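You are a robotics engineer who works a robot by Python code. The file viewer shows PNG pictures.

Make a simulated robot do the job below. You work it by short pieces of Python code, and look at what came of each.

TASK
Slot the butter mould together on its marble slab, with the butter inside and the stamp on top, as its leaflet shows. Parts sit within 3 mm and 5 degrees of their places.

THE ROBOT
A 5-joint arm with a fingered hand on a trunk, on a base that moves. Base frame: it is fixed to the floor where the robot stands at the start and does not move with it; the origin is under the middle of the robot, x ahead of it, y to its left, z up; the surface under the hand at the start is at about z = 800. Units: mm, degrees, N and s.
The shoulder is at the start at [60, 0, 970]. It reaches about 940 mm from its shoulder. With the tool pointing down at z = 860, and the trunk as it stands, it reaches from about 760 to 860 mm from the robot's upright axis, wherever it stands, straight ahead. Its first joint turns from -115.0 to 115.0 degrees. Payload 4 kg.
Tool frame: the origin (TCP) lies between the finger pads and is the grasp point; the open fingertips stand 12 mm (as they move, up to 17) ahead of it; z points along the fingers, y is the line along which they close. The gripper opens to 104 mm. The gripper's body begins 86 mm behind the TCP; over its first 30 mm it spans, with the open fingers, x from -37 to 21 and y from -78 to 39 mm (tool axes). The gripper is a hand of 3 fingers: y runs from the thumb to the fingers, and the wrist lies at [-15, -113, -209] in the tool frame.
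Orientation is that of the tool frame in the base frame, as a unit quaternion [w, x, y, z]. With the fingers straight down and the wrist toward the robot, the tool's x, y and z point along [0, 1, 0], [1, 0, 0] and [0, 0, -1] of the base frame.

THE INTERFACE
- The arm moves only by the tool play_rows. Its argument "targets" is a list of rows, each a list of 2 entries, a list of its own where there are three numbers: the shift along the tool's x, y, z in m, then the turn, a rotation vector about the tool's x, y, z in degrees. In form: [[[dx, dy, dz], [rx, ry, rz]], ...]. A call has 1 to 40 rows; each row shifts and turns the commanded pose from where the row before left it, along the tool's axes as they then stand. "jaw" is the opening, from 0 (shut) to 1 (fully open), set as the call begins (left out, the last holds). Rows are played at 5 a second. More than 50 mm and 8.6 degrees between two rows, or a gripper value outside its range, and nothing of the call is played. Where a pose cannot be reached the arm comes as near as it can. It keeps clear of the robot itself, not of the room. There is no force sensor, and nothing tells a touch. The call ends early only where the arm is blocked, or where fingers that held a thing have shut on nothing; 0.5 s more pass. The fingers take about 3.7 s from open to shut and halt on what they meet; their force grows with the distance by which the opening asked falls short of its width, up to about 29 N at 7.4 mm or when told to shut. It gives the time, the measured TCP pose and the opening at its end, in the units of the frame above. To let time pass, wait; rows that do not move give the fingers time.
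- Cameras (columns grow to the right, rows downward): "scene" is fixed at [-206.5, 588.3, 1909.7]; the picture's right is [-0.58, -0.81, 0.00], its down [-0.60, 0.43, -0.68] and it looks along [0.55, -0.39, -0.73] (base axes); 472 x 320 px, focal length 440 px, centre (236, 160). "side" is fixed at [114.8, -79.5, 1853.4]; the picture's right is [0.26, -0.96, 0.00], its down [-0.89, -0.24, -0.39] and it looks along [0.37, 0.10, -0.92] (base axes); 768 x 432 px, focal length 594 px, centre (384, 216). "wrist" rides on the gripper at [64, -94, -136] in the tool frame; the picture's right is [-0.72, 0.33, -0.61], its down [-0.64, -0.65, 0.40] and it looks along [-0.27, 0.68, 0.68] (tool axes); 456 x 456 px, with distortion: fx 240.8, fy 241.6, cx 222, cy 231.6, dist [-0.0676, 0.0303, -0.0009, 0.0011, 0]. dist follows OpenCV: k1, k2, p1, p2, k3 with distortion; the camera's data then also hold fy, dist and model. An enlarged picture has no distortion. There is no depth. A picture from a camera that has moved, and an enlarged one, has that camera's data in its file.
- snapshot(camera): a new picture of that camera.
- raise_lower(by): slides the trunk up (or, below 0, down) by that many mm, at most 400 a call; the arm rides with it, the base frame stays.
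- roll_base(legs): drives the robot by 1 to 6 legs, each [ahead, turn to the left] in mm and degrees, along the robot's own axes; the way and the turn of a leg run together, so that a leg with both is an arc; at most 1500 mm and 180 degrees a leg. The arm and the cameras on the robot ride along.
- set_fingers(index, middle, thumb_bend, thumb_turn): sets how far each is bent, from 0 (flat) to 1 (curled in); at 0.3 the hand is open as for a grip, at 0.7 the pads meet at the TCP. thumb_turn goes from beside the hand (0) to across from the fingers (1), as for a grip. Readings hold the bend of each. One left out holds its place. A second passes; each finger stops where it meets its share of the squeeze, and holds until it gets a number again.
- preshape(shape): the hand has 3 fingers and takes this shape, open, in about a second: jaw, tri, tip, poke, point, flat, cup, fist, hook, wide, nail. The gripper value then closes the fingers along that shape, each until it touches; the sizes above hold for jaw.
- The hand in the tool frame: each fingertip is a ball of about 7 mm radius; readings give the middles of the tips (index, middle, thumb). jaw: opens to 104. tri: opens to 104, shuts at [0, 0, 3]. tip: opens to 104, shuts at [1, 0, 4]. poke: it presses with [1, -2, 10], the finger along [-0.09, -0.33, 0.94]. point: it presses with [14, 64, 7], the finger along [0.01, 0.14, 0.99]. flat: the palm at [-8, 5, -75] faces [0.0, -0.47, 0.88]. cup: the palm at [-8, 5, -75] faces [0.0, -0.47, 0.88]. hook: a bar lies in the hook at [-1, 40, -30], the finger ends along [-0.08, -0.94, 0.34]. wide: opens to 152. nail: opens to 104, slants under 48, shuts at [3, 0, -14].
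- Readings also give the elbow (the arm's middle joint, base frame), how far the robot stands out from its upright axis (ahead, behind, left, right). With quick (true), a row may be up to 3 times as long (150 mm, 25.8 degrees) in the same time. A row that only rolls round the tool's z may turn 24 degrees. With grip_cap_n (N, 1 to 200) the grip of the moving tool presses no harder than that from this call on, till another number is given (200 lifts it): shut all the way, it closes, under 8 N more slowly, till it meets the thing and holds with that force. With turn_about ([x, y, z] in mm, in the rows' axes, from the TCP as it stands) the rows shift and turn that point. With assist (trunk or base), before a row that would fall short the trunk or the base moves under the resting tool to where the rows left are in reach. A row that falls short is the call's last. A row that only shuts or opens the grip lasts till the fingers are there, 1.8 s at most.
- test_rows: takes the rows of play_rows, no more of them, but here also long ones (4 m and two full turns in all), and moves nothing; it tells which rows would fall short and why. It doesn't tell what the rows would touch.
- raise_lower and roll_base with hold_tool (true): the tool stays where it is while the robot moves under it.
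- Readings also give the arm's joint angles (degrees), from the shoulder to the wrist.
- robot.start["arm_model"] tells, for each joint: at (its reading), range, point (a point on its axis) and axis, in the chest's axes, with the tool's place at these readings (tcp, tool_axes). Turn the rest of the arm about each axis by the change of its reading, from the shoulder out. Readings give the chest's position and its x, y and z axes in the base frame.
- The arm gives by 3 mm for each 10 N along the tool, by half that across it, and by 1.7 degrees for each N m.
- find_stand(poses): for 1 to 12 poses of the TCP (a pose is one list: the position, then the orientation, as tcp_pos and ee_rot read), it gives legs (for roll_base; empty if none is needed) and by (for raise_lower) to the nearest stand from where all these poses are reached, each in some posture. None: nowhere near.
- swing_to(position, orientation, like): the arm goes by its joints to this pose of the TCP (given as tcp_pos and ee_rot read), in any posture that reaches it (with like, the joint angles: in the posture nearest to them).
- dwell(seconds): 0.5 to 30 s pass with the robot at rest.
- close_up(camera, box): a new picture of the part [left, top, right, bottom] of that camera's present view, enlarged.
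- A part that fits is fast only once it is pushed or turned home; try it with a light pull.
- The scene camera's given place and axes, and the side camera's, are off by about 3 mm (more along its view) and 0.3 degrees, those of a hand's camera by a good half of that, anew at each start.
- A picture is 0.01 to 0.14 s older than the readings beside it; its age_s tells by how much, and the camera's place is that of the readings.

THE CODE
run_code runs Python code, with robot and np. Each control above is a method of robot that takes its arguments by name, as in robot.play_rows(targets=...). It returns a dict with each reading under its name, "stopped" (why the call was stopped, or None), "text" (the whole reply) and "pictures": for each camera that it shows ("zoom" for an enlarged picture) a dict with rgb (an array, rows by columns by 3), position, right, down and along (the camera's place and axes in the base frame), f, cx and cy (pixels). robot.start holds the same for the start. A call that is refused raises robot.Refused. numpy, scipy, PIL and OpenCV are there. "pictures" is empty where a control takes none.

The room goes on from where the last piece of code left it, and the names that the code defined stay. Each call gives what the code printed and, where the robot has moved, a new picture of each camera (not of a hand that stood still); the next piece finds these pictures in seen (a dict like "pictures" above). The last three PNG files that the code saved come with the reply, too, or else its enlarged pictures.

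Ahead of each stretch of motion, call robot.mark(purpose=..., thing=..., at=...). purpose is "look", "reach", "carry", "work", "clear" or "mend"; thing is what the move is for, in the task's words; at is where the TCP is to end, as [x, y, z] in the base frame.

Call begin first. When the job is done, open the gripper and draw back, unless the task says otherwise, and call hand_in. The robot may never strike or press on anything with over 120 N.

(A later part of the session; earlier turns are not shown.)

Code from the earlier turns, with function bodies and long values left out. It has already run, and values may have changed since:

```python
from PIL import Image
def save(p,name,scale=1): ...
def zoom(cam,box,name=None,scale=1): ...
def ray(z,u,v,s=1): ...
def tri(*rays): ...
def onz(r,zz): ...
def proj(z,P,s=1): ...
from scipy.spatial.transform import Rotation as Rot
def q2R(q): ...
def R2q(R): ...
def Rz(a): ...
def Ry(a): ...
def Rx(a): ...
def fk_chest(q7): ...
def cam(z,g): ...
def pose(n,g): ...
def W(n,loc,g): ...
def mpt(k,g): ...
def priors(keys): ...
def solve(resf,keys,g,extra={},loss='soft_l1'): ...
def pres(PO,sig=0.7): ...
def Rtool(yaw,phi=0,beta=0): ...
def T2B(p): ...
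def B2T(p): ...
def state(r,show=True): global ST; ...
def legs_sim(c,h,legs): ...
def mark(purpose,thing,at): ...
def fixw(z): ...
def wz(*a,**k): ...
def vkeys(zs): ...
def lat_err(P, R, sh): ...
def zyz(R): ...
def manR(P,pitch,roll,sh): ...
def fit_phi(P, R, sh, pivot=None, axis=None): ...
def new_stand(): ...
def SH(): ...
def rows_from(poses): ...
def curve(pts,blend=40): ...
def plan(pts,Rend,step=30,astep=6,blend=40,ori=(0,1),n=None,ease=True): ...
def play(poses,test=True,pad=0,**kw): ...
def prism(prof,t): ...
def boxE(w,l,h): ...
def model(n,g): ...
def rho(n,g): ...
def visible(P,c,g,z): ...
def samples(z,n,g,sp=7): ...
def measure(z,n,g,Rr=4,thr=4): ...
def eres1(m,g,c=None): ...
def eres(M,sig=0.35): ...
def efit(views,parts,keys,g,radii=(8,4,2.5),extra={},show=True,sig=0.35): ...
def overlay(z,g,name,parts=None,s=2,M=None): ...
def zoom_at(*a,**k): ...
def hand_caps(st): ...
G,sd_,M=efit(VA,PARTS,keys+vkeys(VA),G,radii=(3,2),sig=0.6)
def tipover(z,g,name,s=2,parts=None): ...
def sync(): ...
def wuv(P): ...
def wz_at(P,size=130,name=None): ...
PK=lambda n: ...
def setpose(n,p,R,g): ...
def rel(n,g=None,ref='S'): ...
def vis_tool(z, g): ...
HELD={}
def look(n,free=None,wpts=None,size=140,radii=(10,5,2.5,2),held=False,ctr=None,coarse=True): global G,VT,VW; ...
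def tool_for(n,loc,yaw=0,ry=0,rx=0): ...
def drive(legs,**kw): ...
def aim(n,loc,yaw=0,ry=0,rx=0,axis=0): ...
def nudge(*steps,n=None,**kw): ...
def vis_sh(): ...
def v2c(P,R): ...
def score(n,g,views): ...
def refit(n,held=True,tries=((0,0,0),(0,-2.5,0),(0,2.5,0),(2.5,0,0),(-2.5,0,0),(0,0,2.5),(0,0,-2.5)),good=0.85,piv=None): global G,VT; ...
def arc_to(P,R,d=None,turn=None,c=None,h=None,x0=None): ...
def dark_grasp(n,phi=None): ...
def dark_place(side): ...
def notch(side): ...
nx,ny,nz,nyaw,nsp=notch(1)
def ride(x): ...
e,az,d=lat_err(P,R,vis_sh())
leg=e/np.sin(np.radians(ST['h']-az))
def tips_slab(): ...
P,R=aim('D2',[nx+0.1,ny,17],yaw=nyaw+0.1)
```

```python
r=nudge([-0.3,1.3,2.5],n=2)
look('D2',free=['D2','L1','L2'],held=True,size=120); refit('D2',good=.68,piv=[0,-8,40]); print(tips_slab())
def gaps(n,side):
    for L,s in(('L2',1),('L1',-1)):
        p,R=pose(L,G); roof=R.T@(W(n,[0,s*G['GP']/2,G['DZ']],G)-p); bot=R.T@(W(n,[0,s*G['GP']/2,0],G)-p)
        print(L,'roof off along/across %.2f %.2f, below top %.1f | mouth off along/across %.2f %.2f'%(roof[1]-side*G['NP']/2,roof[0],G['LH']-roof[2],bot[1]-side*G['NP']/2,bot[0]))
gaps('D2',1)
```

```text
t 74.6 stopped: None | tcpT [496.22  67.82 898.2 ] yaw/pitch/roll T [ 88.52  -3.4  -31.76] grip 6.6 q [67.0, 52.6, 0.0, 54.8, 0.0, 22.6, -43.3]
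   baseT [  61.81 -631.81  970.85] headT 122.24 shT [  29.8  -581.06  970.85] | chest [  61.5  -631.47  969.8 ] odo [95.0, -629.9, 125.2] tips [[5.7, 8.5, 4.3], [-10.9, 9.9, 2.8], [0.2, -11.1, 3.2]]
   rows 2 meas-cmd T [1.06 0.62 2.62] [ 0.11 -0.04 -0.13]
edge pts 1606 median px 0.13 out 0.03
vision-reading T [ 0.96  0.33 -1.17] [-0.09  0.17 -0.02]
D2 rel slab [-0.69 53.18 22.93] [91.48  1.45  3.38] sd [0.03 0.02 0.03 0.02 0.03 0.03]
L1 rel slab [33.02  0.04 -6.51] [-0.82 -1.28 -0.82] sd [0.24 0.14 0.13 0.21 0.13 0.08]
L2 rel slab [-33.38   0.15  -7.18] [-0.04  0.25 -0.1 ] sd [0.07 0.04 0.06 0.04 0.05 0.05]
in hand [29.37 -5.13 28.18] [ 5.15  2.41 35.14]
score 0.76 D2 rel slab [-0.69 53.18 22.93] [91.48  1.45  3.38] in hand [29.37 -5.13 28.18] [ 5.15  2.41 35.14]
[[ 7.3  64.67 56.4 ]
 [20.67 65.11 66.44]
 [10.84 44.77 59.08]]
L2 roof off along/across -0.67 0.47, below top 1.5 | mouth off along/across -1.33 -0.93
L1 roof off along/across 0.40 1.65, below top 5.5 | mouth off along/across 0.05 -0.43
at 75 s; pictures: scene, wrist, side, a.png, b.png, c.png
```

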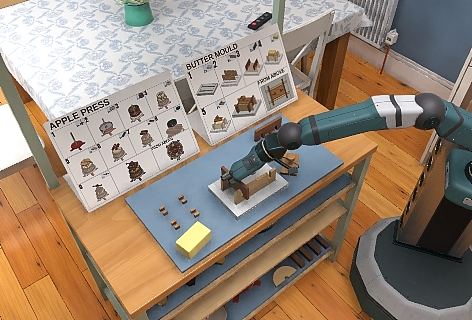

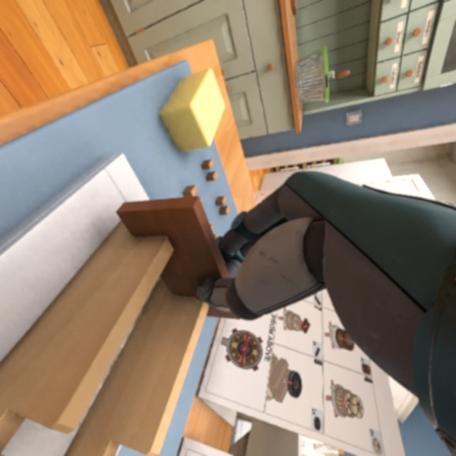

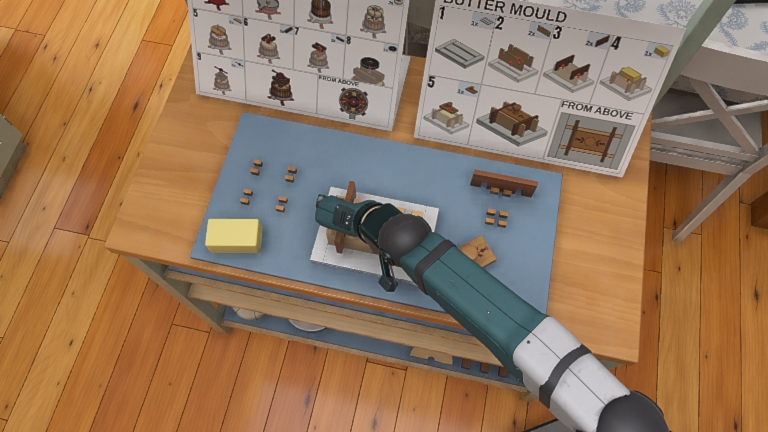

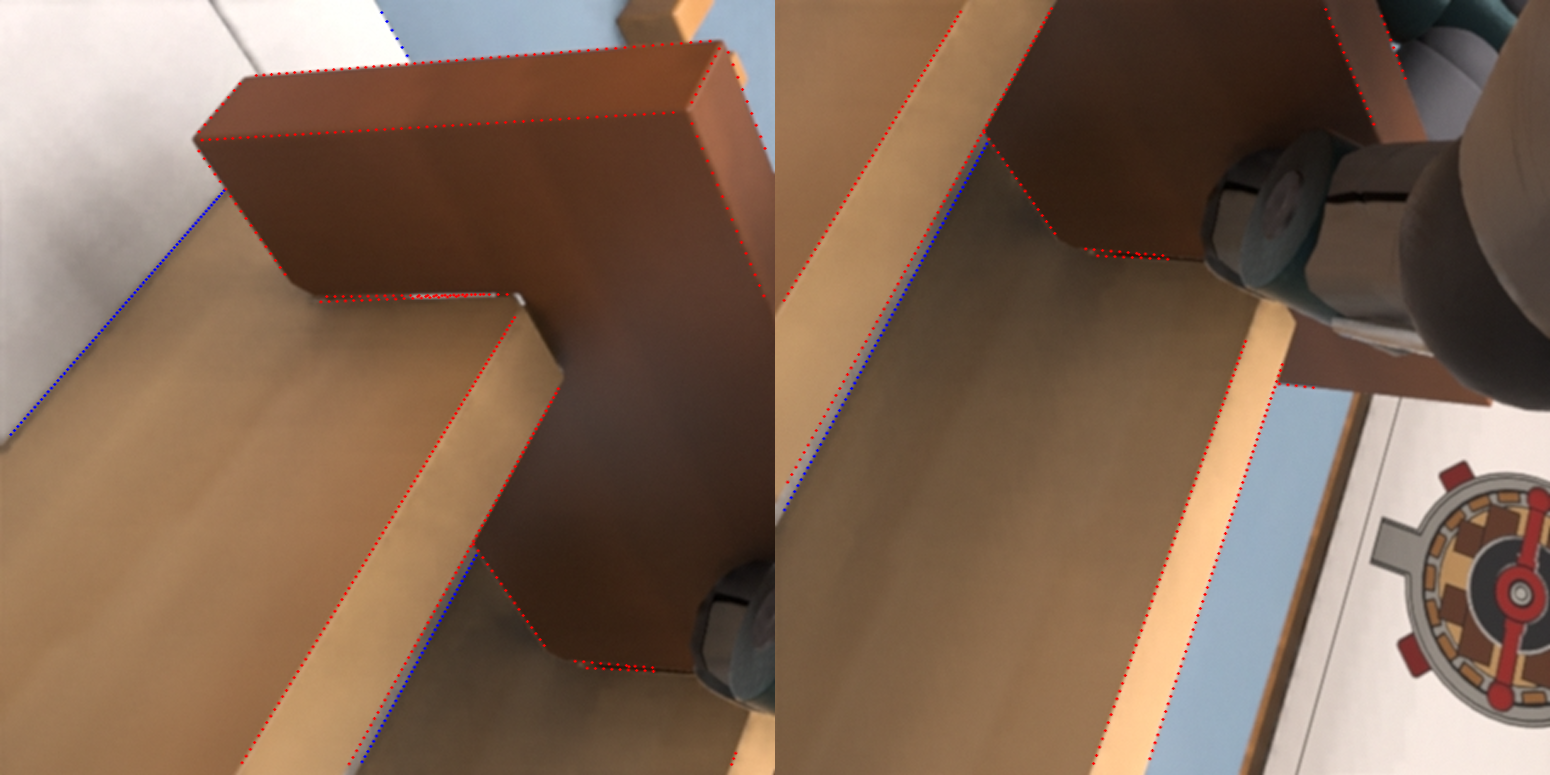

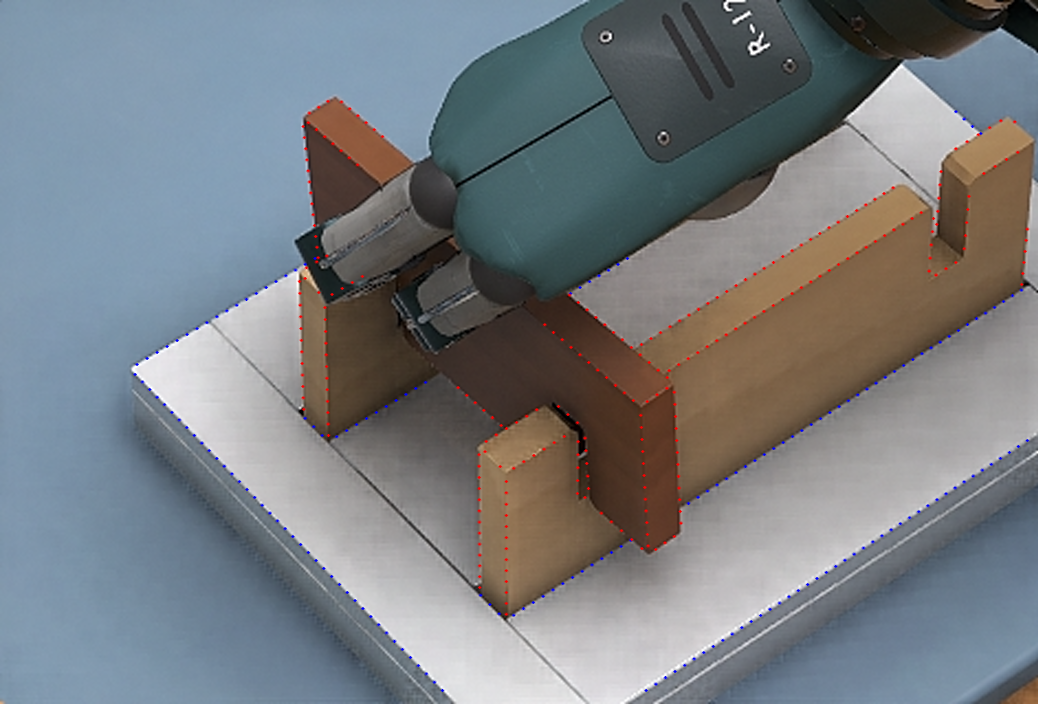

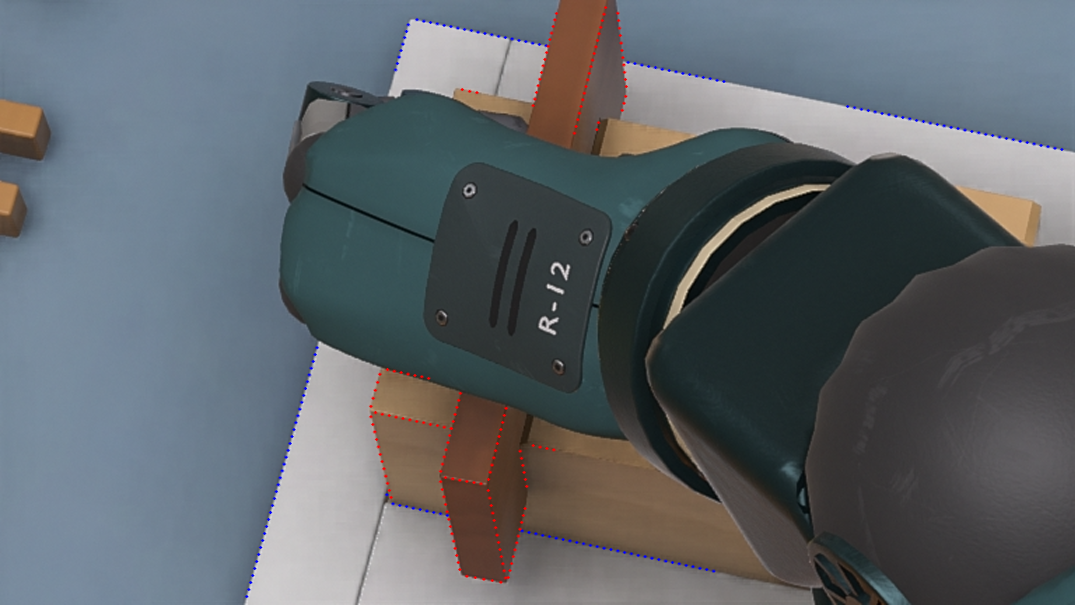

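```python
def look_m(n,free=None,held=True,side=1):
    global G,VW
    free=[n,'L1','L2'] if free is None else free
    if held and n in HELD: setpose(n,ST['p']+ST['R']@HELD[n][0],ST['R']@HELD[n][1],G)
    wp=[W(n,[-15,38,15],G),W(n,[-15,-38,15],G)]+([W('L1',[0,-25,45],G),W('L2',[0,-25,40],G)] if side>0 else [W('L1',[0,-70,35],G),W('L2',[0,-70,25],G),W('L2',[0,50,45],G)])
    look(n,free=free,held=held,size=120,wpts=wp,ctr=W('S',[0,10*side,45],G)); refit(n,held=held,good=.66,piv=[0,-8,40]); gaps(n,side); print(tips_slab().tolist() and tips_slab().round(1).tolist())
look_m('D2')
Image.fromarray(np.hstack([overlay(z,G,None,s=1.7) for z in VW[2:4]])).save('a.png')
```

```text
edge pts 2151 median px 0.14 out 0.02
vision-reading T [ 0.99  0.27 -1.18] [-0.08  0.18 -0.02]
D2 rel slab [-0.65 53.16 22.9 ] [91.46  1.43  3.39] sd [0.02 0.02 0.03 0.02 0.03 0.03]
L1 rel slab [33.8   0.55 -7.01] [-0.12 -1.23 -0.37] sd [0.07 0.05 0.05 0.06 0.05 0.05]
L2 rel slab [-33.71   0.19  -7.18] [-0.02  0.59 -0.06] sd [0.05 0.03 0.05 0.03 0.03 0.04]
in hand [29.37 -5.1  28.2 ] [ 5.14  2.41 35.14]
score 0.77 D2 rel slab [-0.65 53.16 22.9 ] [91.46  1.43  3.39] in hand [29.37 -5.1  28.2 ] [ 5.14  2.41 35.14]
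L2 roof off along/across -0.70 0.52, below top 1.5 | mouth off along/across -1.36 -0.73
L1 roof off along/across 0.25 1.54, below top 5.4 | mouth off along/across -0.27 -0.53
[[7.3, 64.6, 56.4], [20.7, 65.1, 66.4], [10.9, 44.7, 59.1]]
at 75 s; pictures: b.png, c.png, a.png
```

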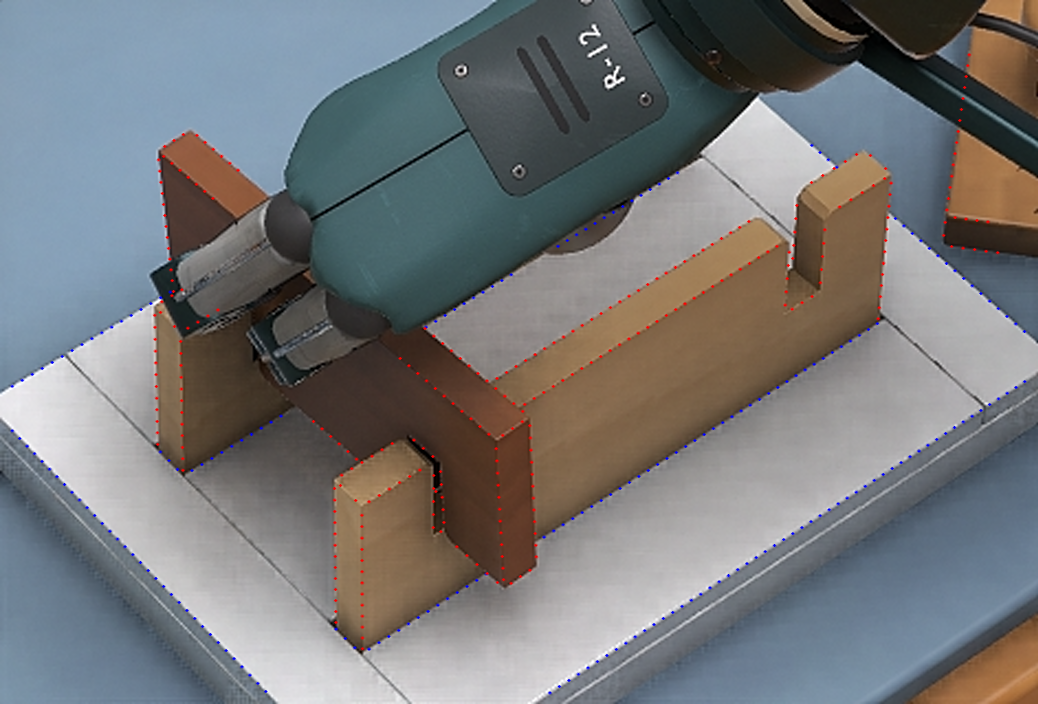

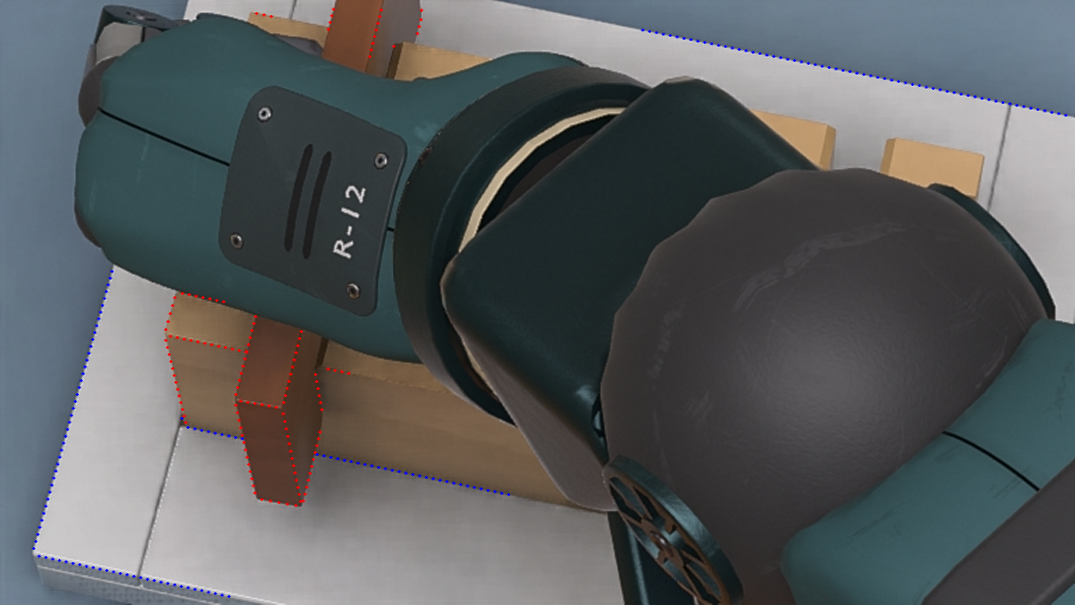

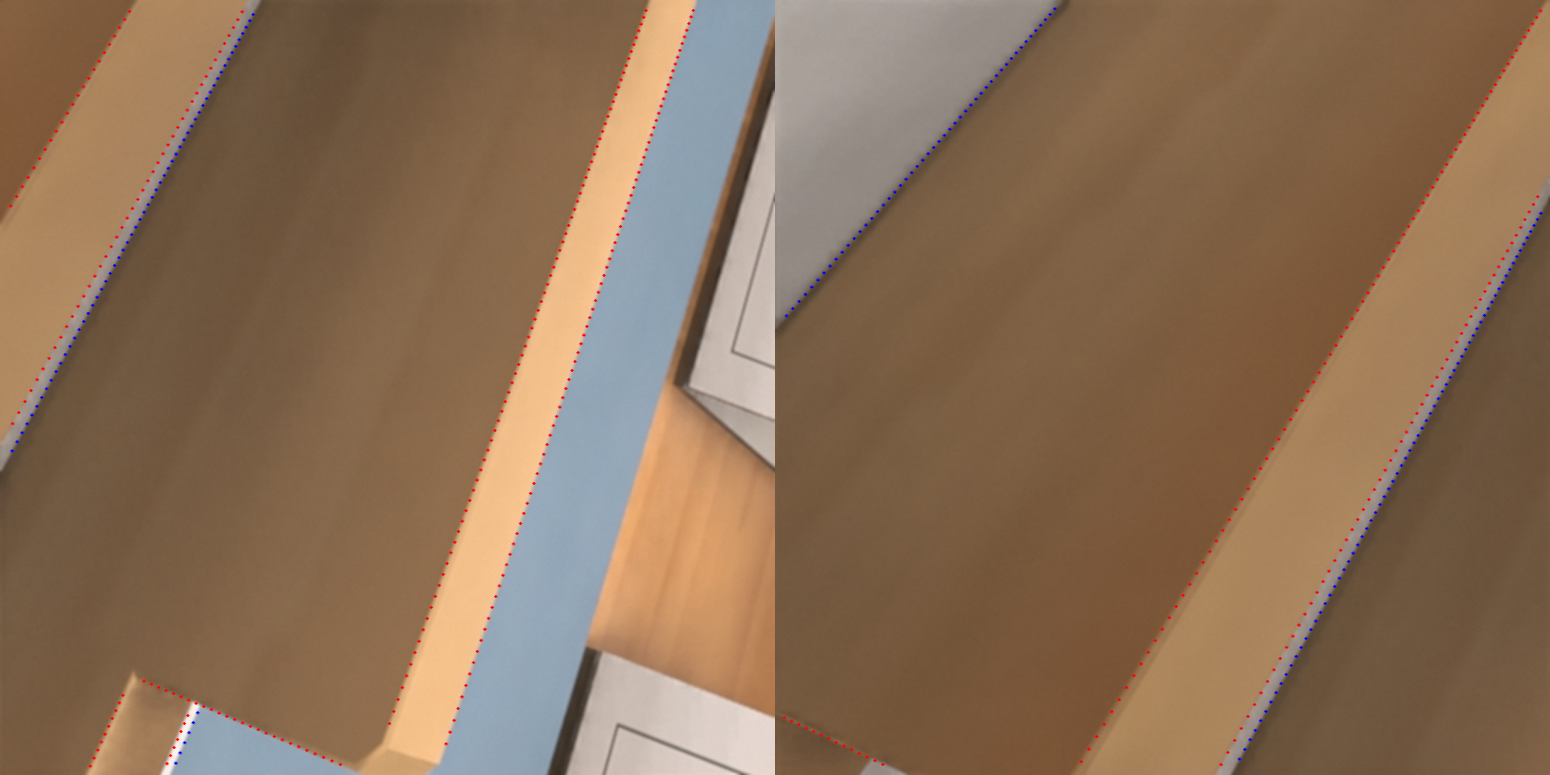

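```python
def tweak(n,d,dyaw=0,dry=0,piv=(0,0,26)):
    # shift the held part by d (slab axes) and turn it about piv; the turn in its own plane follows from the arm's five joints
    p,R=pose(n,G); ps,Rs=pose('S',G); c=p+R@np.array(piv,float); Q=Rz(dyaw)@Rot.from_rotvec(np.radians(dry)*R[:,1]).as_matrix(); c2=c+Rs@np.array(d,float)
    P,Rn,a=fit_phi(c2+Q@(VT[0]-c),Q@VT[1],vis_sh(),c2,Q@R[:,0]); print('   forced %.2f'%a)
    return v2c(P,Rn)
P,R=tweak('D2',[0.2,0.8,2.0],0,-1.2)
r=play(plan([P],R,n=2,ease=False))
look_m('D2')
```

```text
forced -0.77
t 75.5 stopped: None | tcpT [495.96  68.74 897.2 ] yaw/pitch/roll T [ 88.46  -4.37 -32.35] grip 6.6 q [66.9, 51.8, 0.0, 56.8, 0.0, 20.1, -43.3]
   baseT [  60.29 -630.19  969.48] headT 122.04 shT [  28.46 -579.33  969.48] | chest [  61.51 -631.37  969.8 ] odo [95.0, -629.9, 125.2] tips [[5.7, 8.5, 4.3], [-10.9, 9.9, 2.8], [0.2, -11.1, 3.2]]
   rows 2 meas-cmd T [ 0.78  1.03 -0.52] [-0.16  0.08 -0.17]
edge pts 2172 median px 0.13 out 0.02
vision-reading T [ 0.42 -0.08 -0.69] [-0.06  0.16  0.16]
D2 rel slab [-0.01 54.85 21.4 ] [90.33  0.02  0.65] sd [0.03 0.02 0.03 0.02 0.03 0.03]
L1 rel slab [33.71  0.79 -7.12] [-0.25 -1.16 -0.44] sd [0.08 0.06 0.05 0.08 0.05 0.05]
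L2 rel slab [-33.63   0.75  -7.04] [-0.12 -0.54 -0.16] sd [0.05 0.03 0.04 0.03 0.03 0.04]
in hand [28.98 -4.67 29.49] [ 3.88  2.66 33.01]
score 0.73 D2 rel slab [-0.01 54.85 21.4 ] [90.33  0.02  0.65] in hand [28.98 -4.67 29.49] [ 3.88  2.66 33.01]
L2 roof off along/across 0.27 0.82, below top 4.6 | mouth off along/across 0.33 0.28
L1 roof off along/across 0.36 0.93, below top 5.1 | mouth off along/across 0.54 0.11
[[6.6, 65.3, 56.0], [19.8, 65.6, 66.2], [10.1, 45.3, 58.4]]
at 76 s; pictures: scene, wrist, side, a.png, b.png, c.png
```

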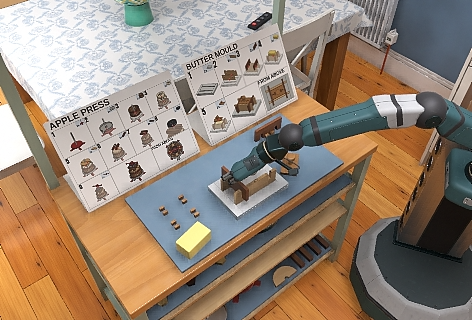

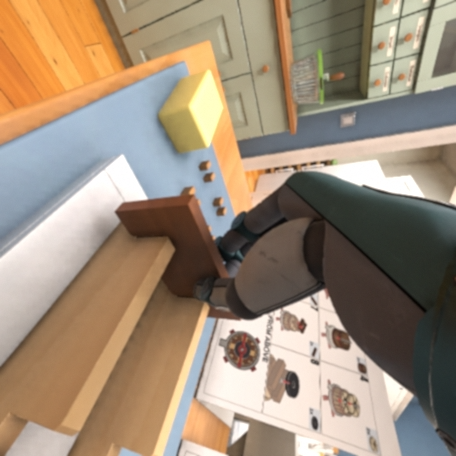

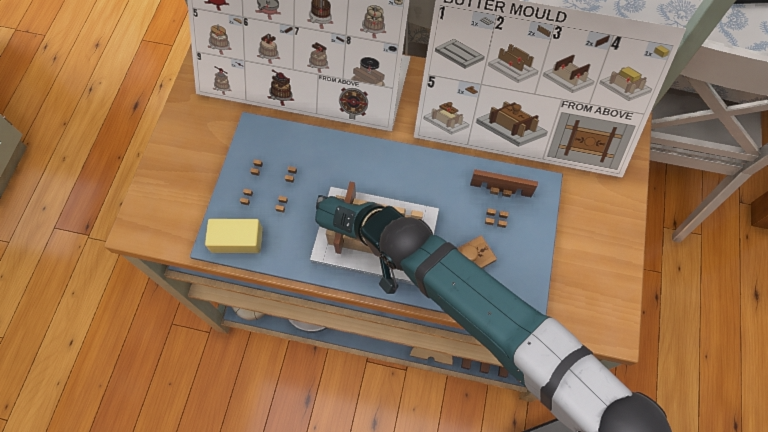

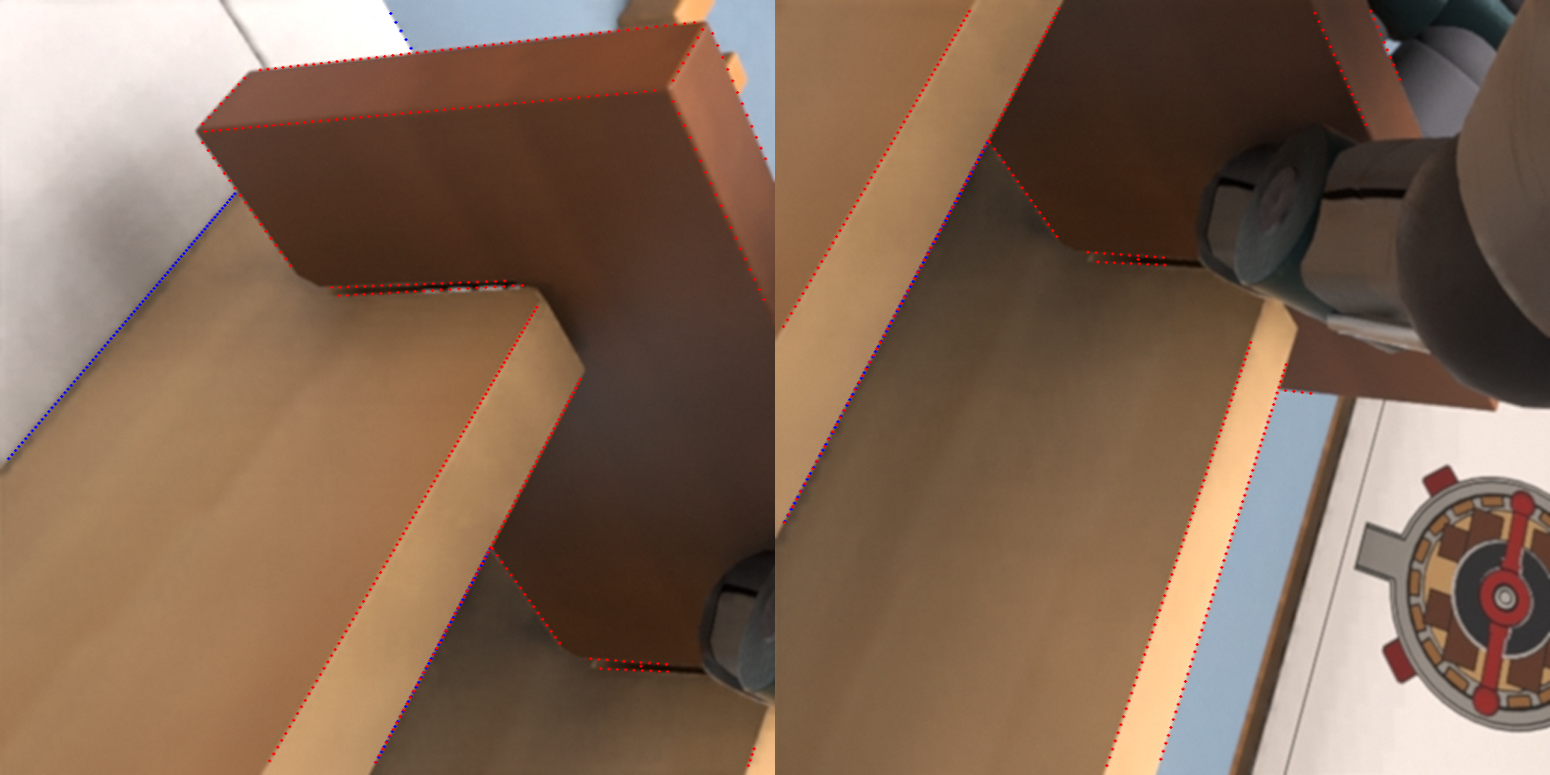

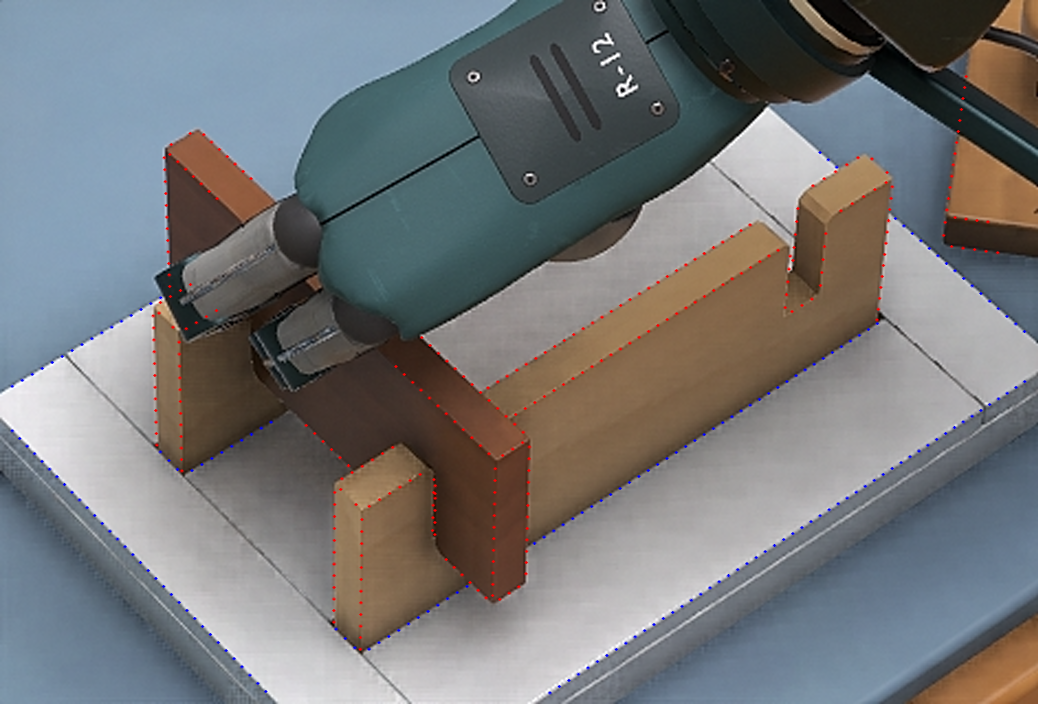

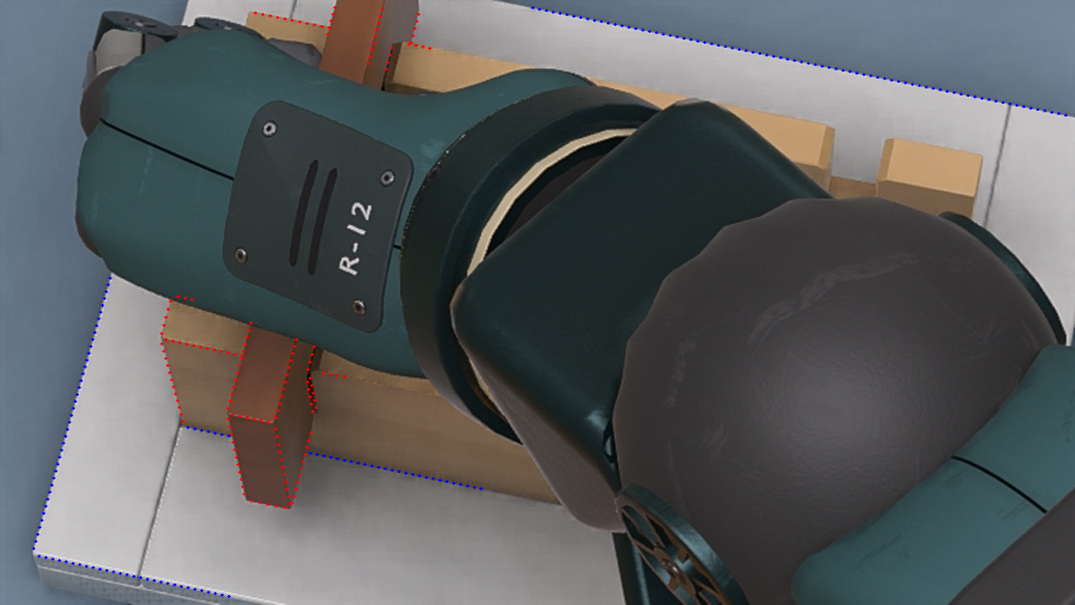

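```python
P,R=tweak('D2',[-0.3,-0.3,-12],0.1,0)
r=play(plan([P],R,n=4,ease=False))
look_m('D2')
```

```text
forced -0.13
t 76.6 stopped: None | tcpT [495.09  69.38 885.  ] yaw/pitch/roll T [ 88.49  -4.48 -32.36] grip 6.6 q [66.9, 52.4, 0.0, 57.6, 0.0, 18.6, -43.3]
   baseT [  59.72 -629.93  968.52] headT 122.07 shT [  27.86 -579.09  968.52] | chest [  61.5  -631.47  969.9 ] odo [95.0, -629.9, 125.2] tips [[5.7, 8.5, 4.3], [-10.9, 9.9, 2.8], [0.2, -11.1, 3.2]]
   rows 4 meas-cmd T [ 0.25  1.97 -0.74] [-0.05  0.2  -0.24]
edge pts 1956 median px 0.16 out 0.04
vision-reading T [ 1.04 -0.6  -0.41] [-0.04  0.23  0.16]
D2 rel slab [-0.06 55.22  9.36] [90.01 -0.22  0.35] sd [0.03 0.03 0.04 0.02 0.04 0.03]
L1 rel slab [34.68  1.08 -7.82] [ 0.11 -1.38 -0.02] sd [0.07 0.05 0.04 0.03 0.04 0.07]
L2 rel slab [-33.42   1.18  -7.27] [-0.12 -0.49 -0.09] sd [0.05 0.03 0.04 0.03 0.03 0.04]
in hand [28.85 -4.51 29.73] [ 3.53  2.76 32.62]
score 0.65 D2 rel slab [-0.06 55.22  9.36] [90.01 -0.22  0.35] in hand [28.85 -4.51 29.73] [ 3.53  2.76 32.62]
L2 roof off along/across 0.38 0.27, below top 16.7 | mouth off along/across 0.52 -0.11
L1 roof off along/across 0.55 0.06, below top 16.6 | mouth off along/across 0.66 -0.72
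[[6.3, 65.4, 44.1], [19.6, 65.7, 54.3], [9.9, 45.5, 46.4]]
at 77 s; pictures: scene, wrist, side, a.png, b.png, c.png
```

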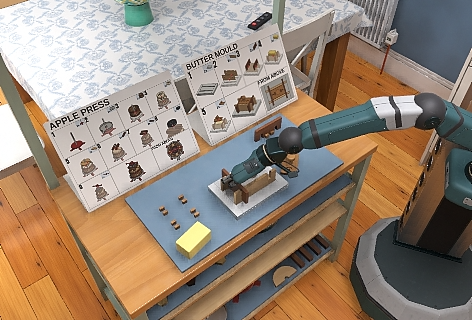

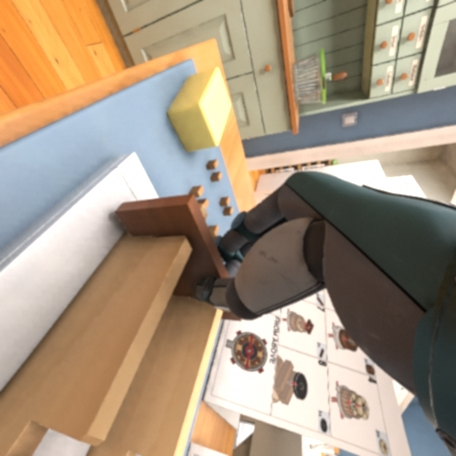

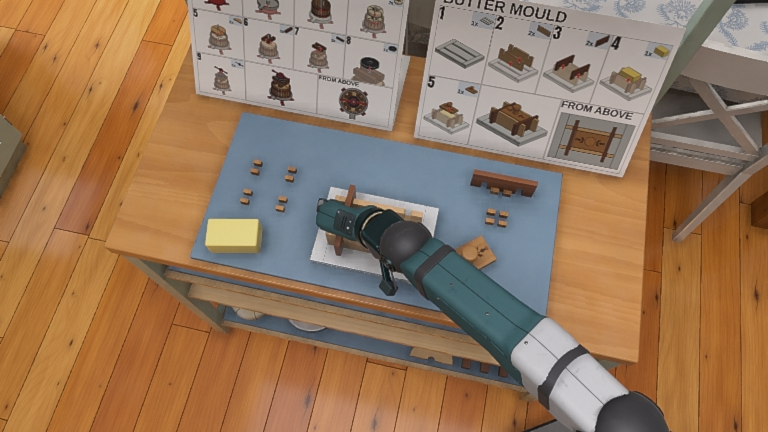

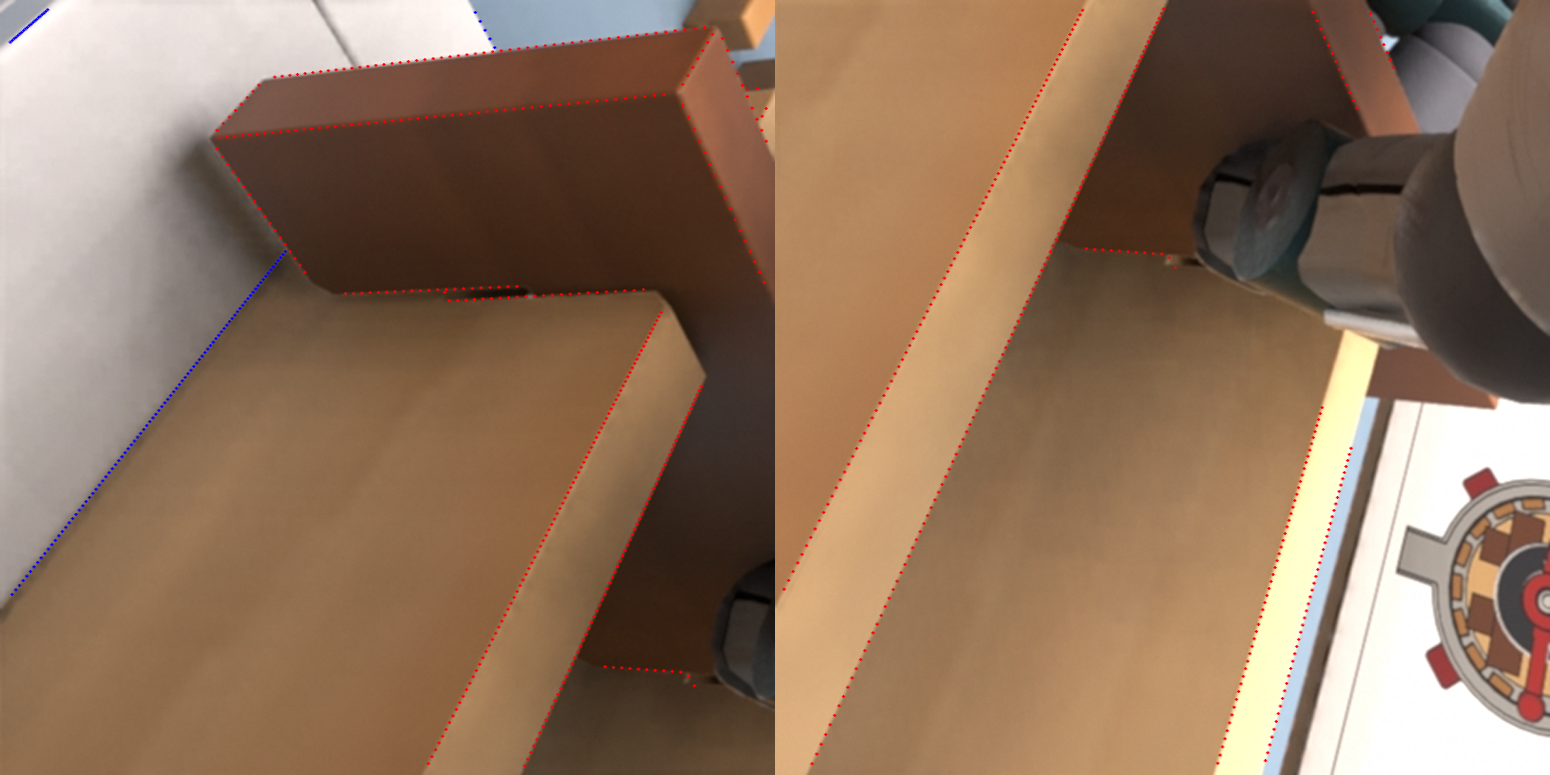

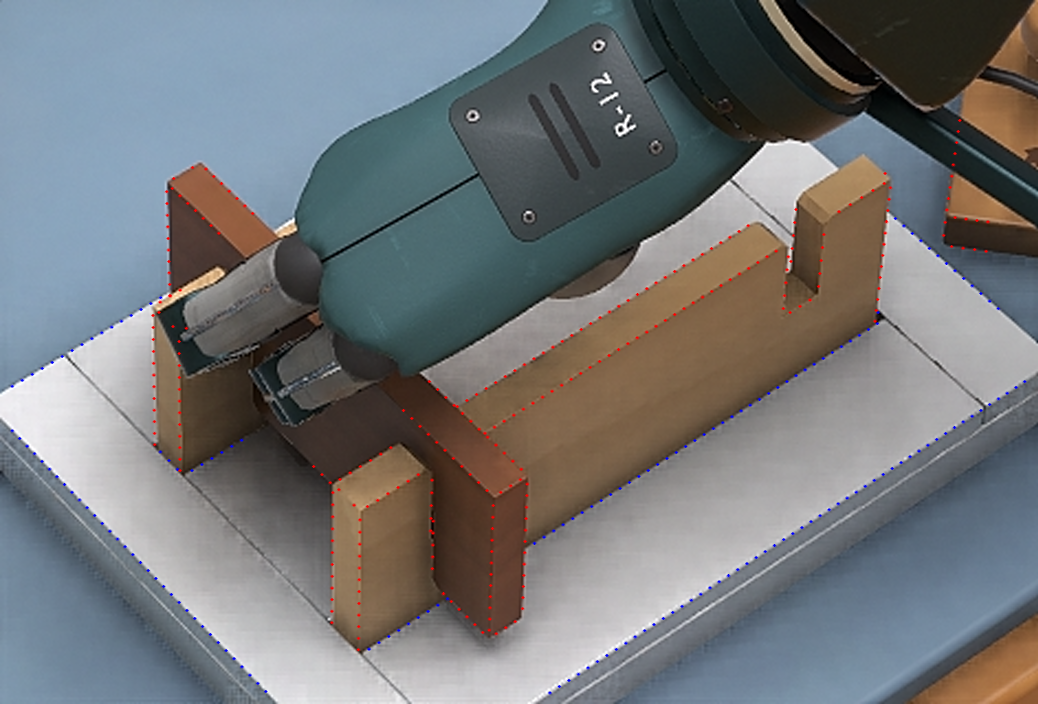

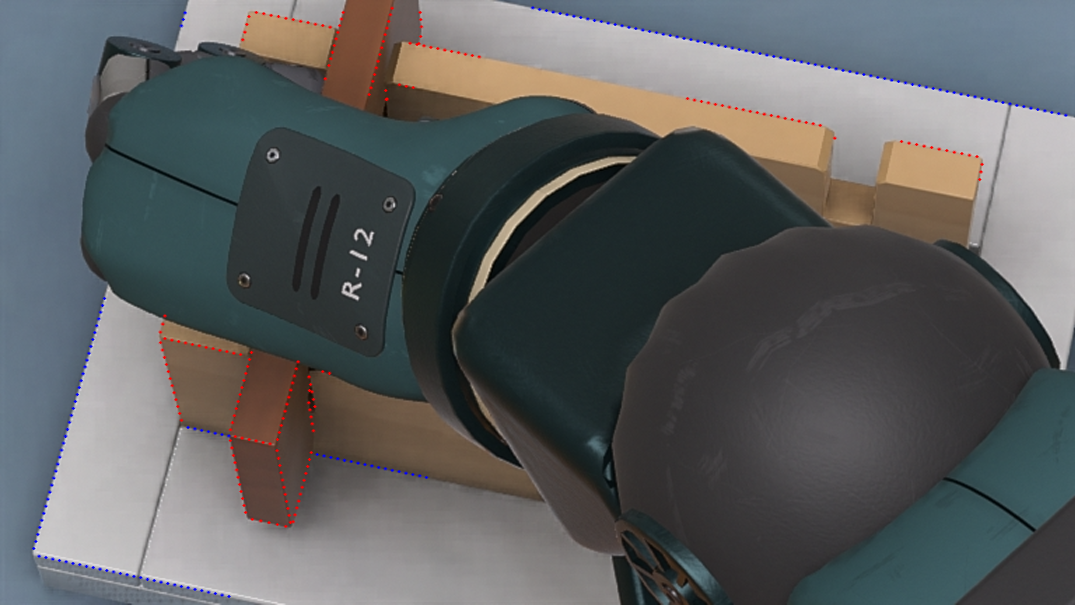

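```python
P,R=tweak('D2',[-0.2,-0.9,-10],0,0)
r=play(plan([P],R,n=4,ease=True))
look_m('D2')
```

```text
forced -0.03
t 77.6 stopped: None | tcpT [495.49  67.36 876.  ] yaw/pitch/roll T [ 88.49  -4.48 -32.36] grip 6.7 q [66.9, 52.5, 0.0, 59.0, 0.0, 17.0, -43.3]
   baseT [  61.12 -630.51  968.78] headT 122.07 shT [  29.26 -579.67  968.78] | chest [  61.51 -631.27  969.9 ] odo [95.0, -629.9, 125.2] tips [[5.7, 8.5, 4.3], [-10.9, 9.9, 2.8], [0.2, -11.1, 3.2]]
   rows 4 meas-cmd T [0.85 0.84 0.25] [-0.05  0.24 -0.24]
edge pts 1959 median px 0.17 out 0.03
vision-reading T [-0.4   0.25 -0.68] [0.09 0.15 0.18]
D2 rel slab [-0.96 54.73  0.27] [90.05 -0.9   0.31] sd [0.03 0.03 0.04 0.02 0.05 0.04]
L1 rel slab [34.49  0.79 -8.02] [ 0.1  -1.27 -0.01] sd [0.07 0.06 0.05 0.03 0.04 0.07]
L2 rel slab [-33.51   0.87  -7.47] [-0.03 -0.51 -0.03] sd [0.05 0.03 0.05 0.03 0.03 0.05]
in hand [28.71 -3.91 29.65] [ 3.25  2.29 32.65]
score 0.64 D2 rel slab [-0.96 54.73  0.27] [90.05 -0.9   0.31] in hand [28.71 -3.91 29.65] [ 3.25  2.29 32.65]
L2 roof off along/across -0.08 -0.53, below top 25.7 | mouth off along/across 0.34 -0.91
L1 roof off along/across 0.07 -0.94, below top 25.5 | mouth off along/across 0.49 -1.66
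[[5.3, 64.3, 34.9], [18.5, 64.5, 45.1], [8.8, 44.3, 37.1]]
at 78 s; pictures: scene, wrist, side, a.png, b.png, c.png
```

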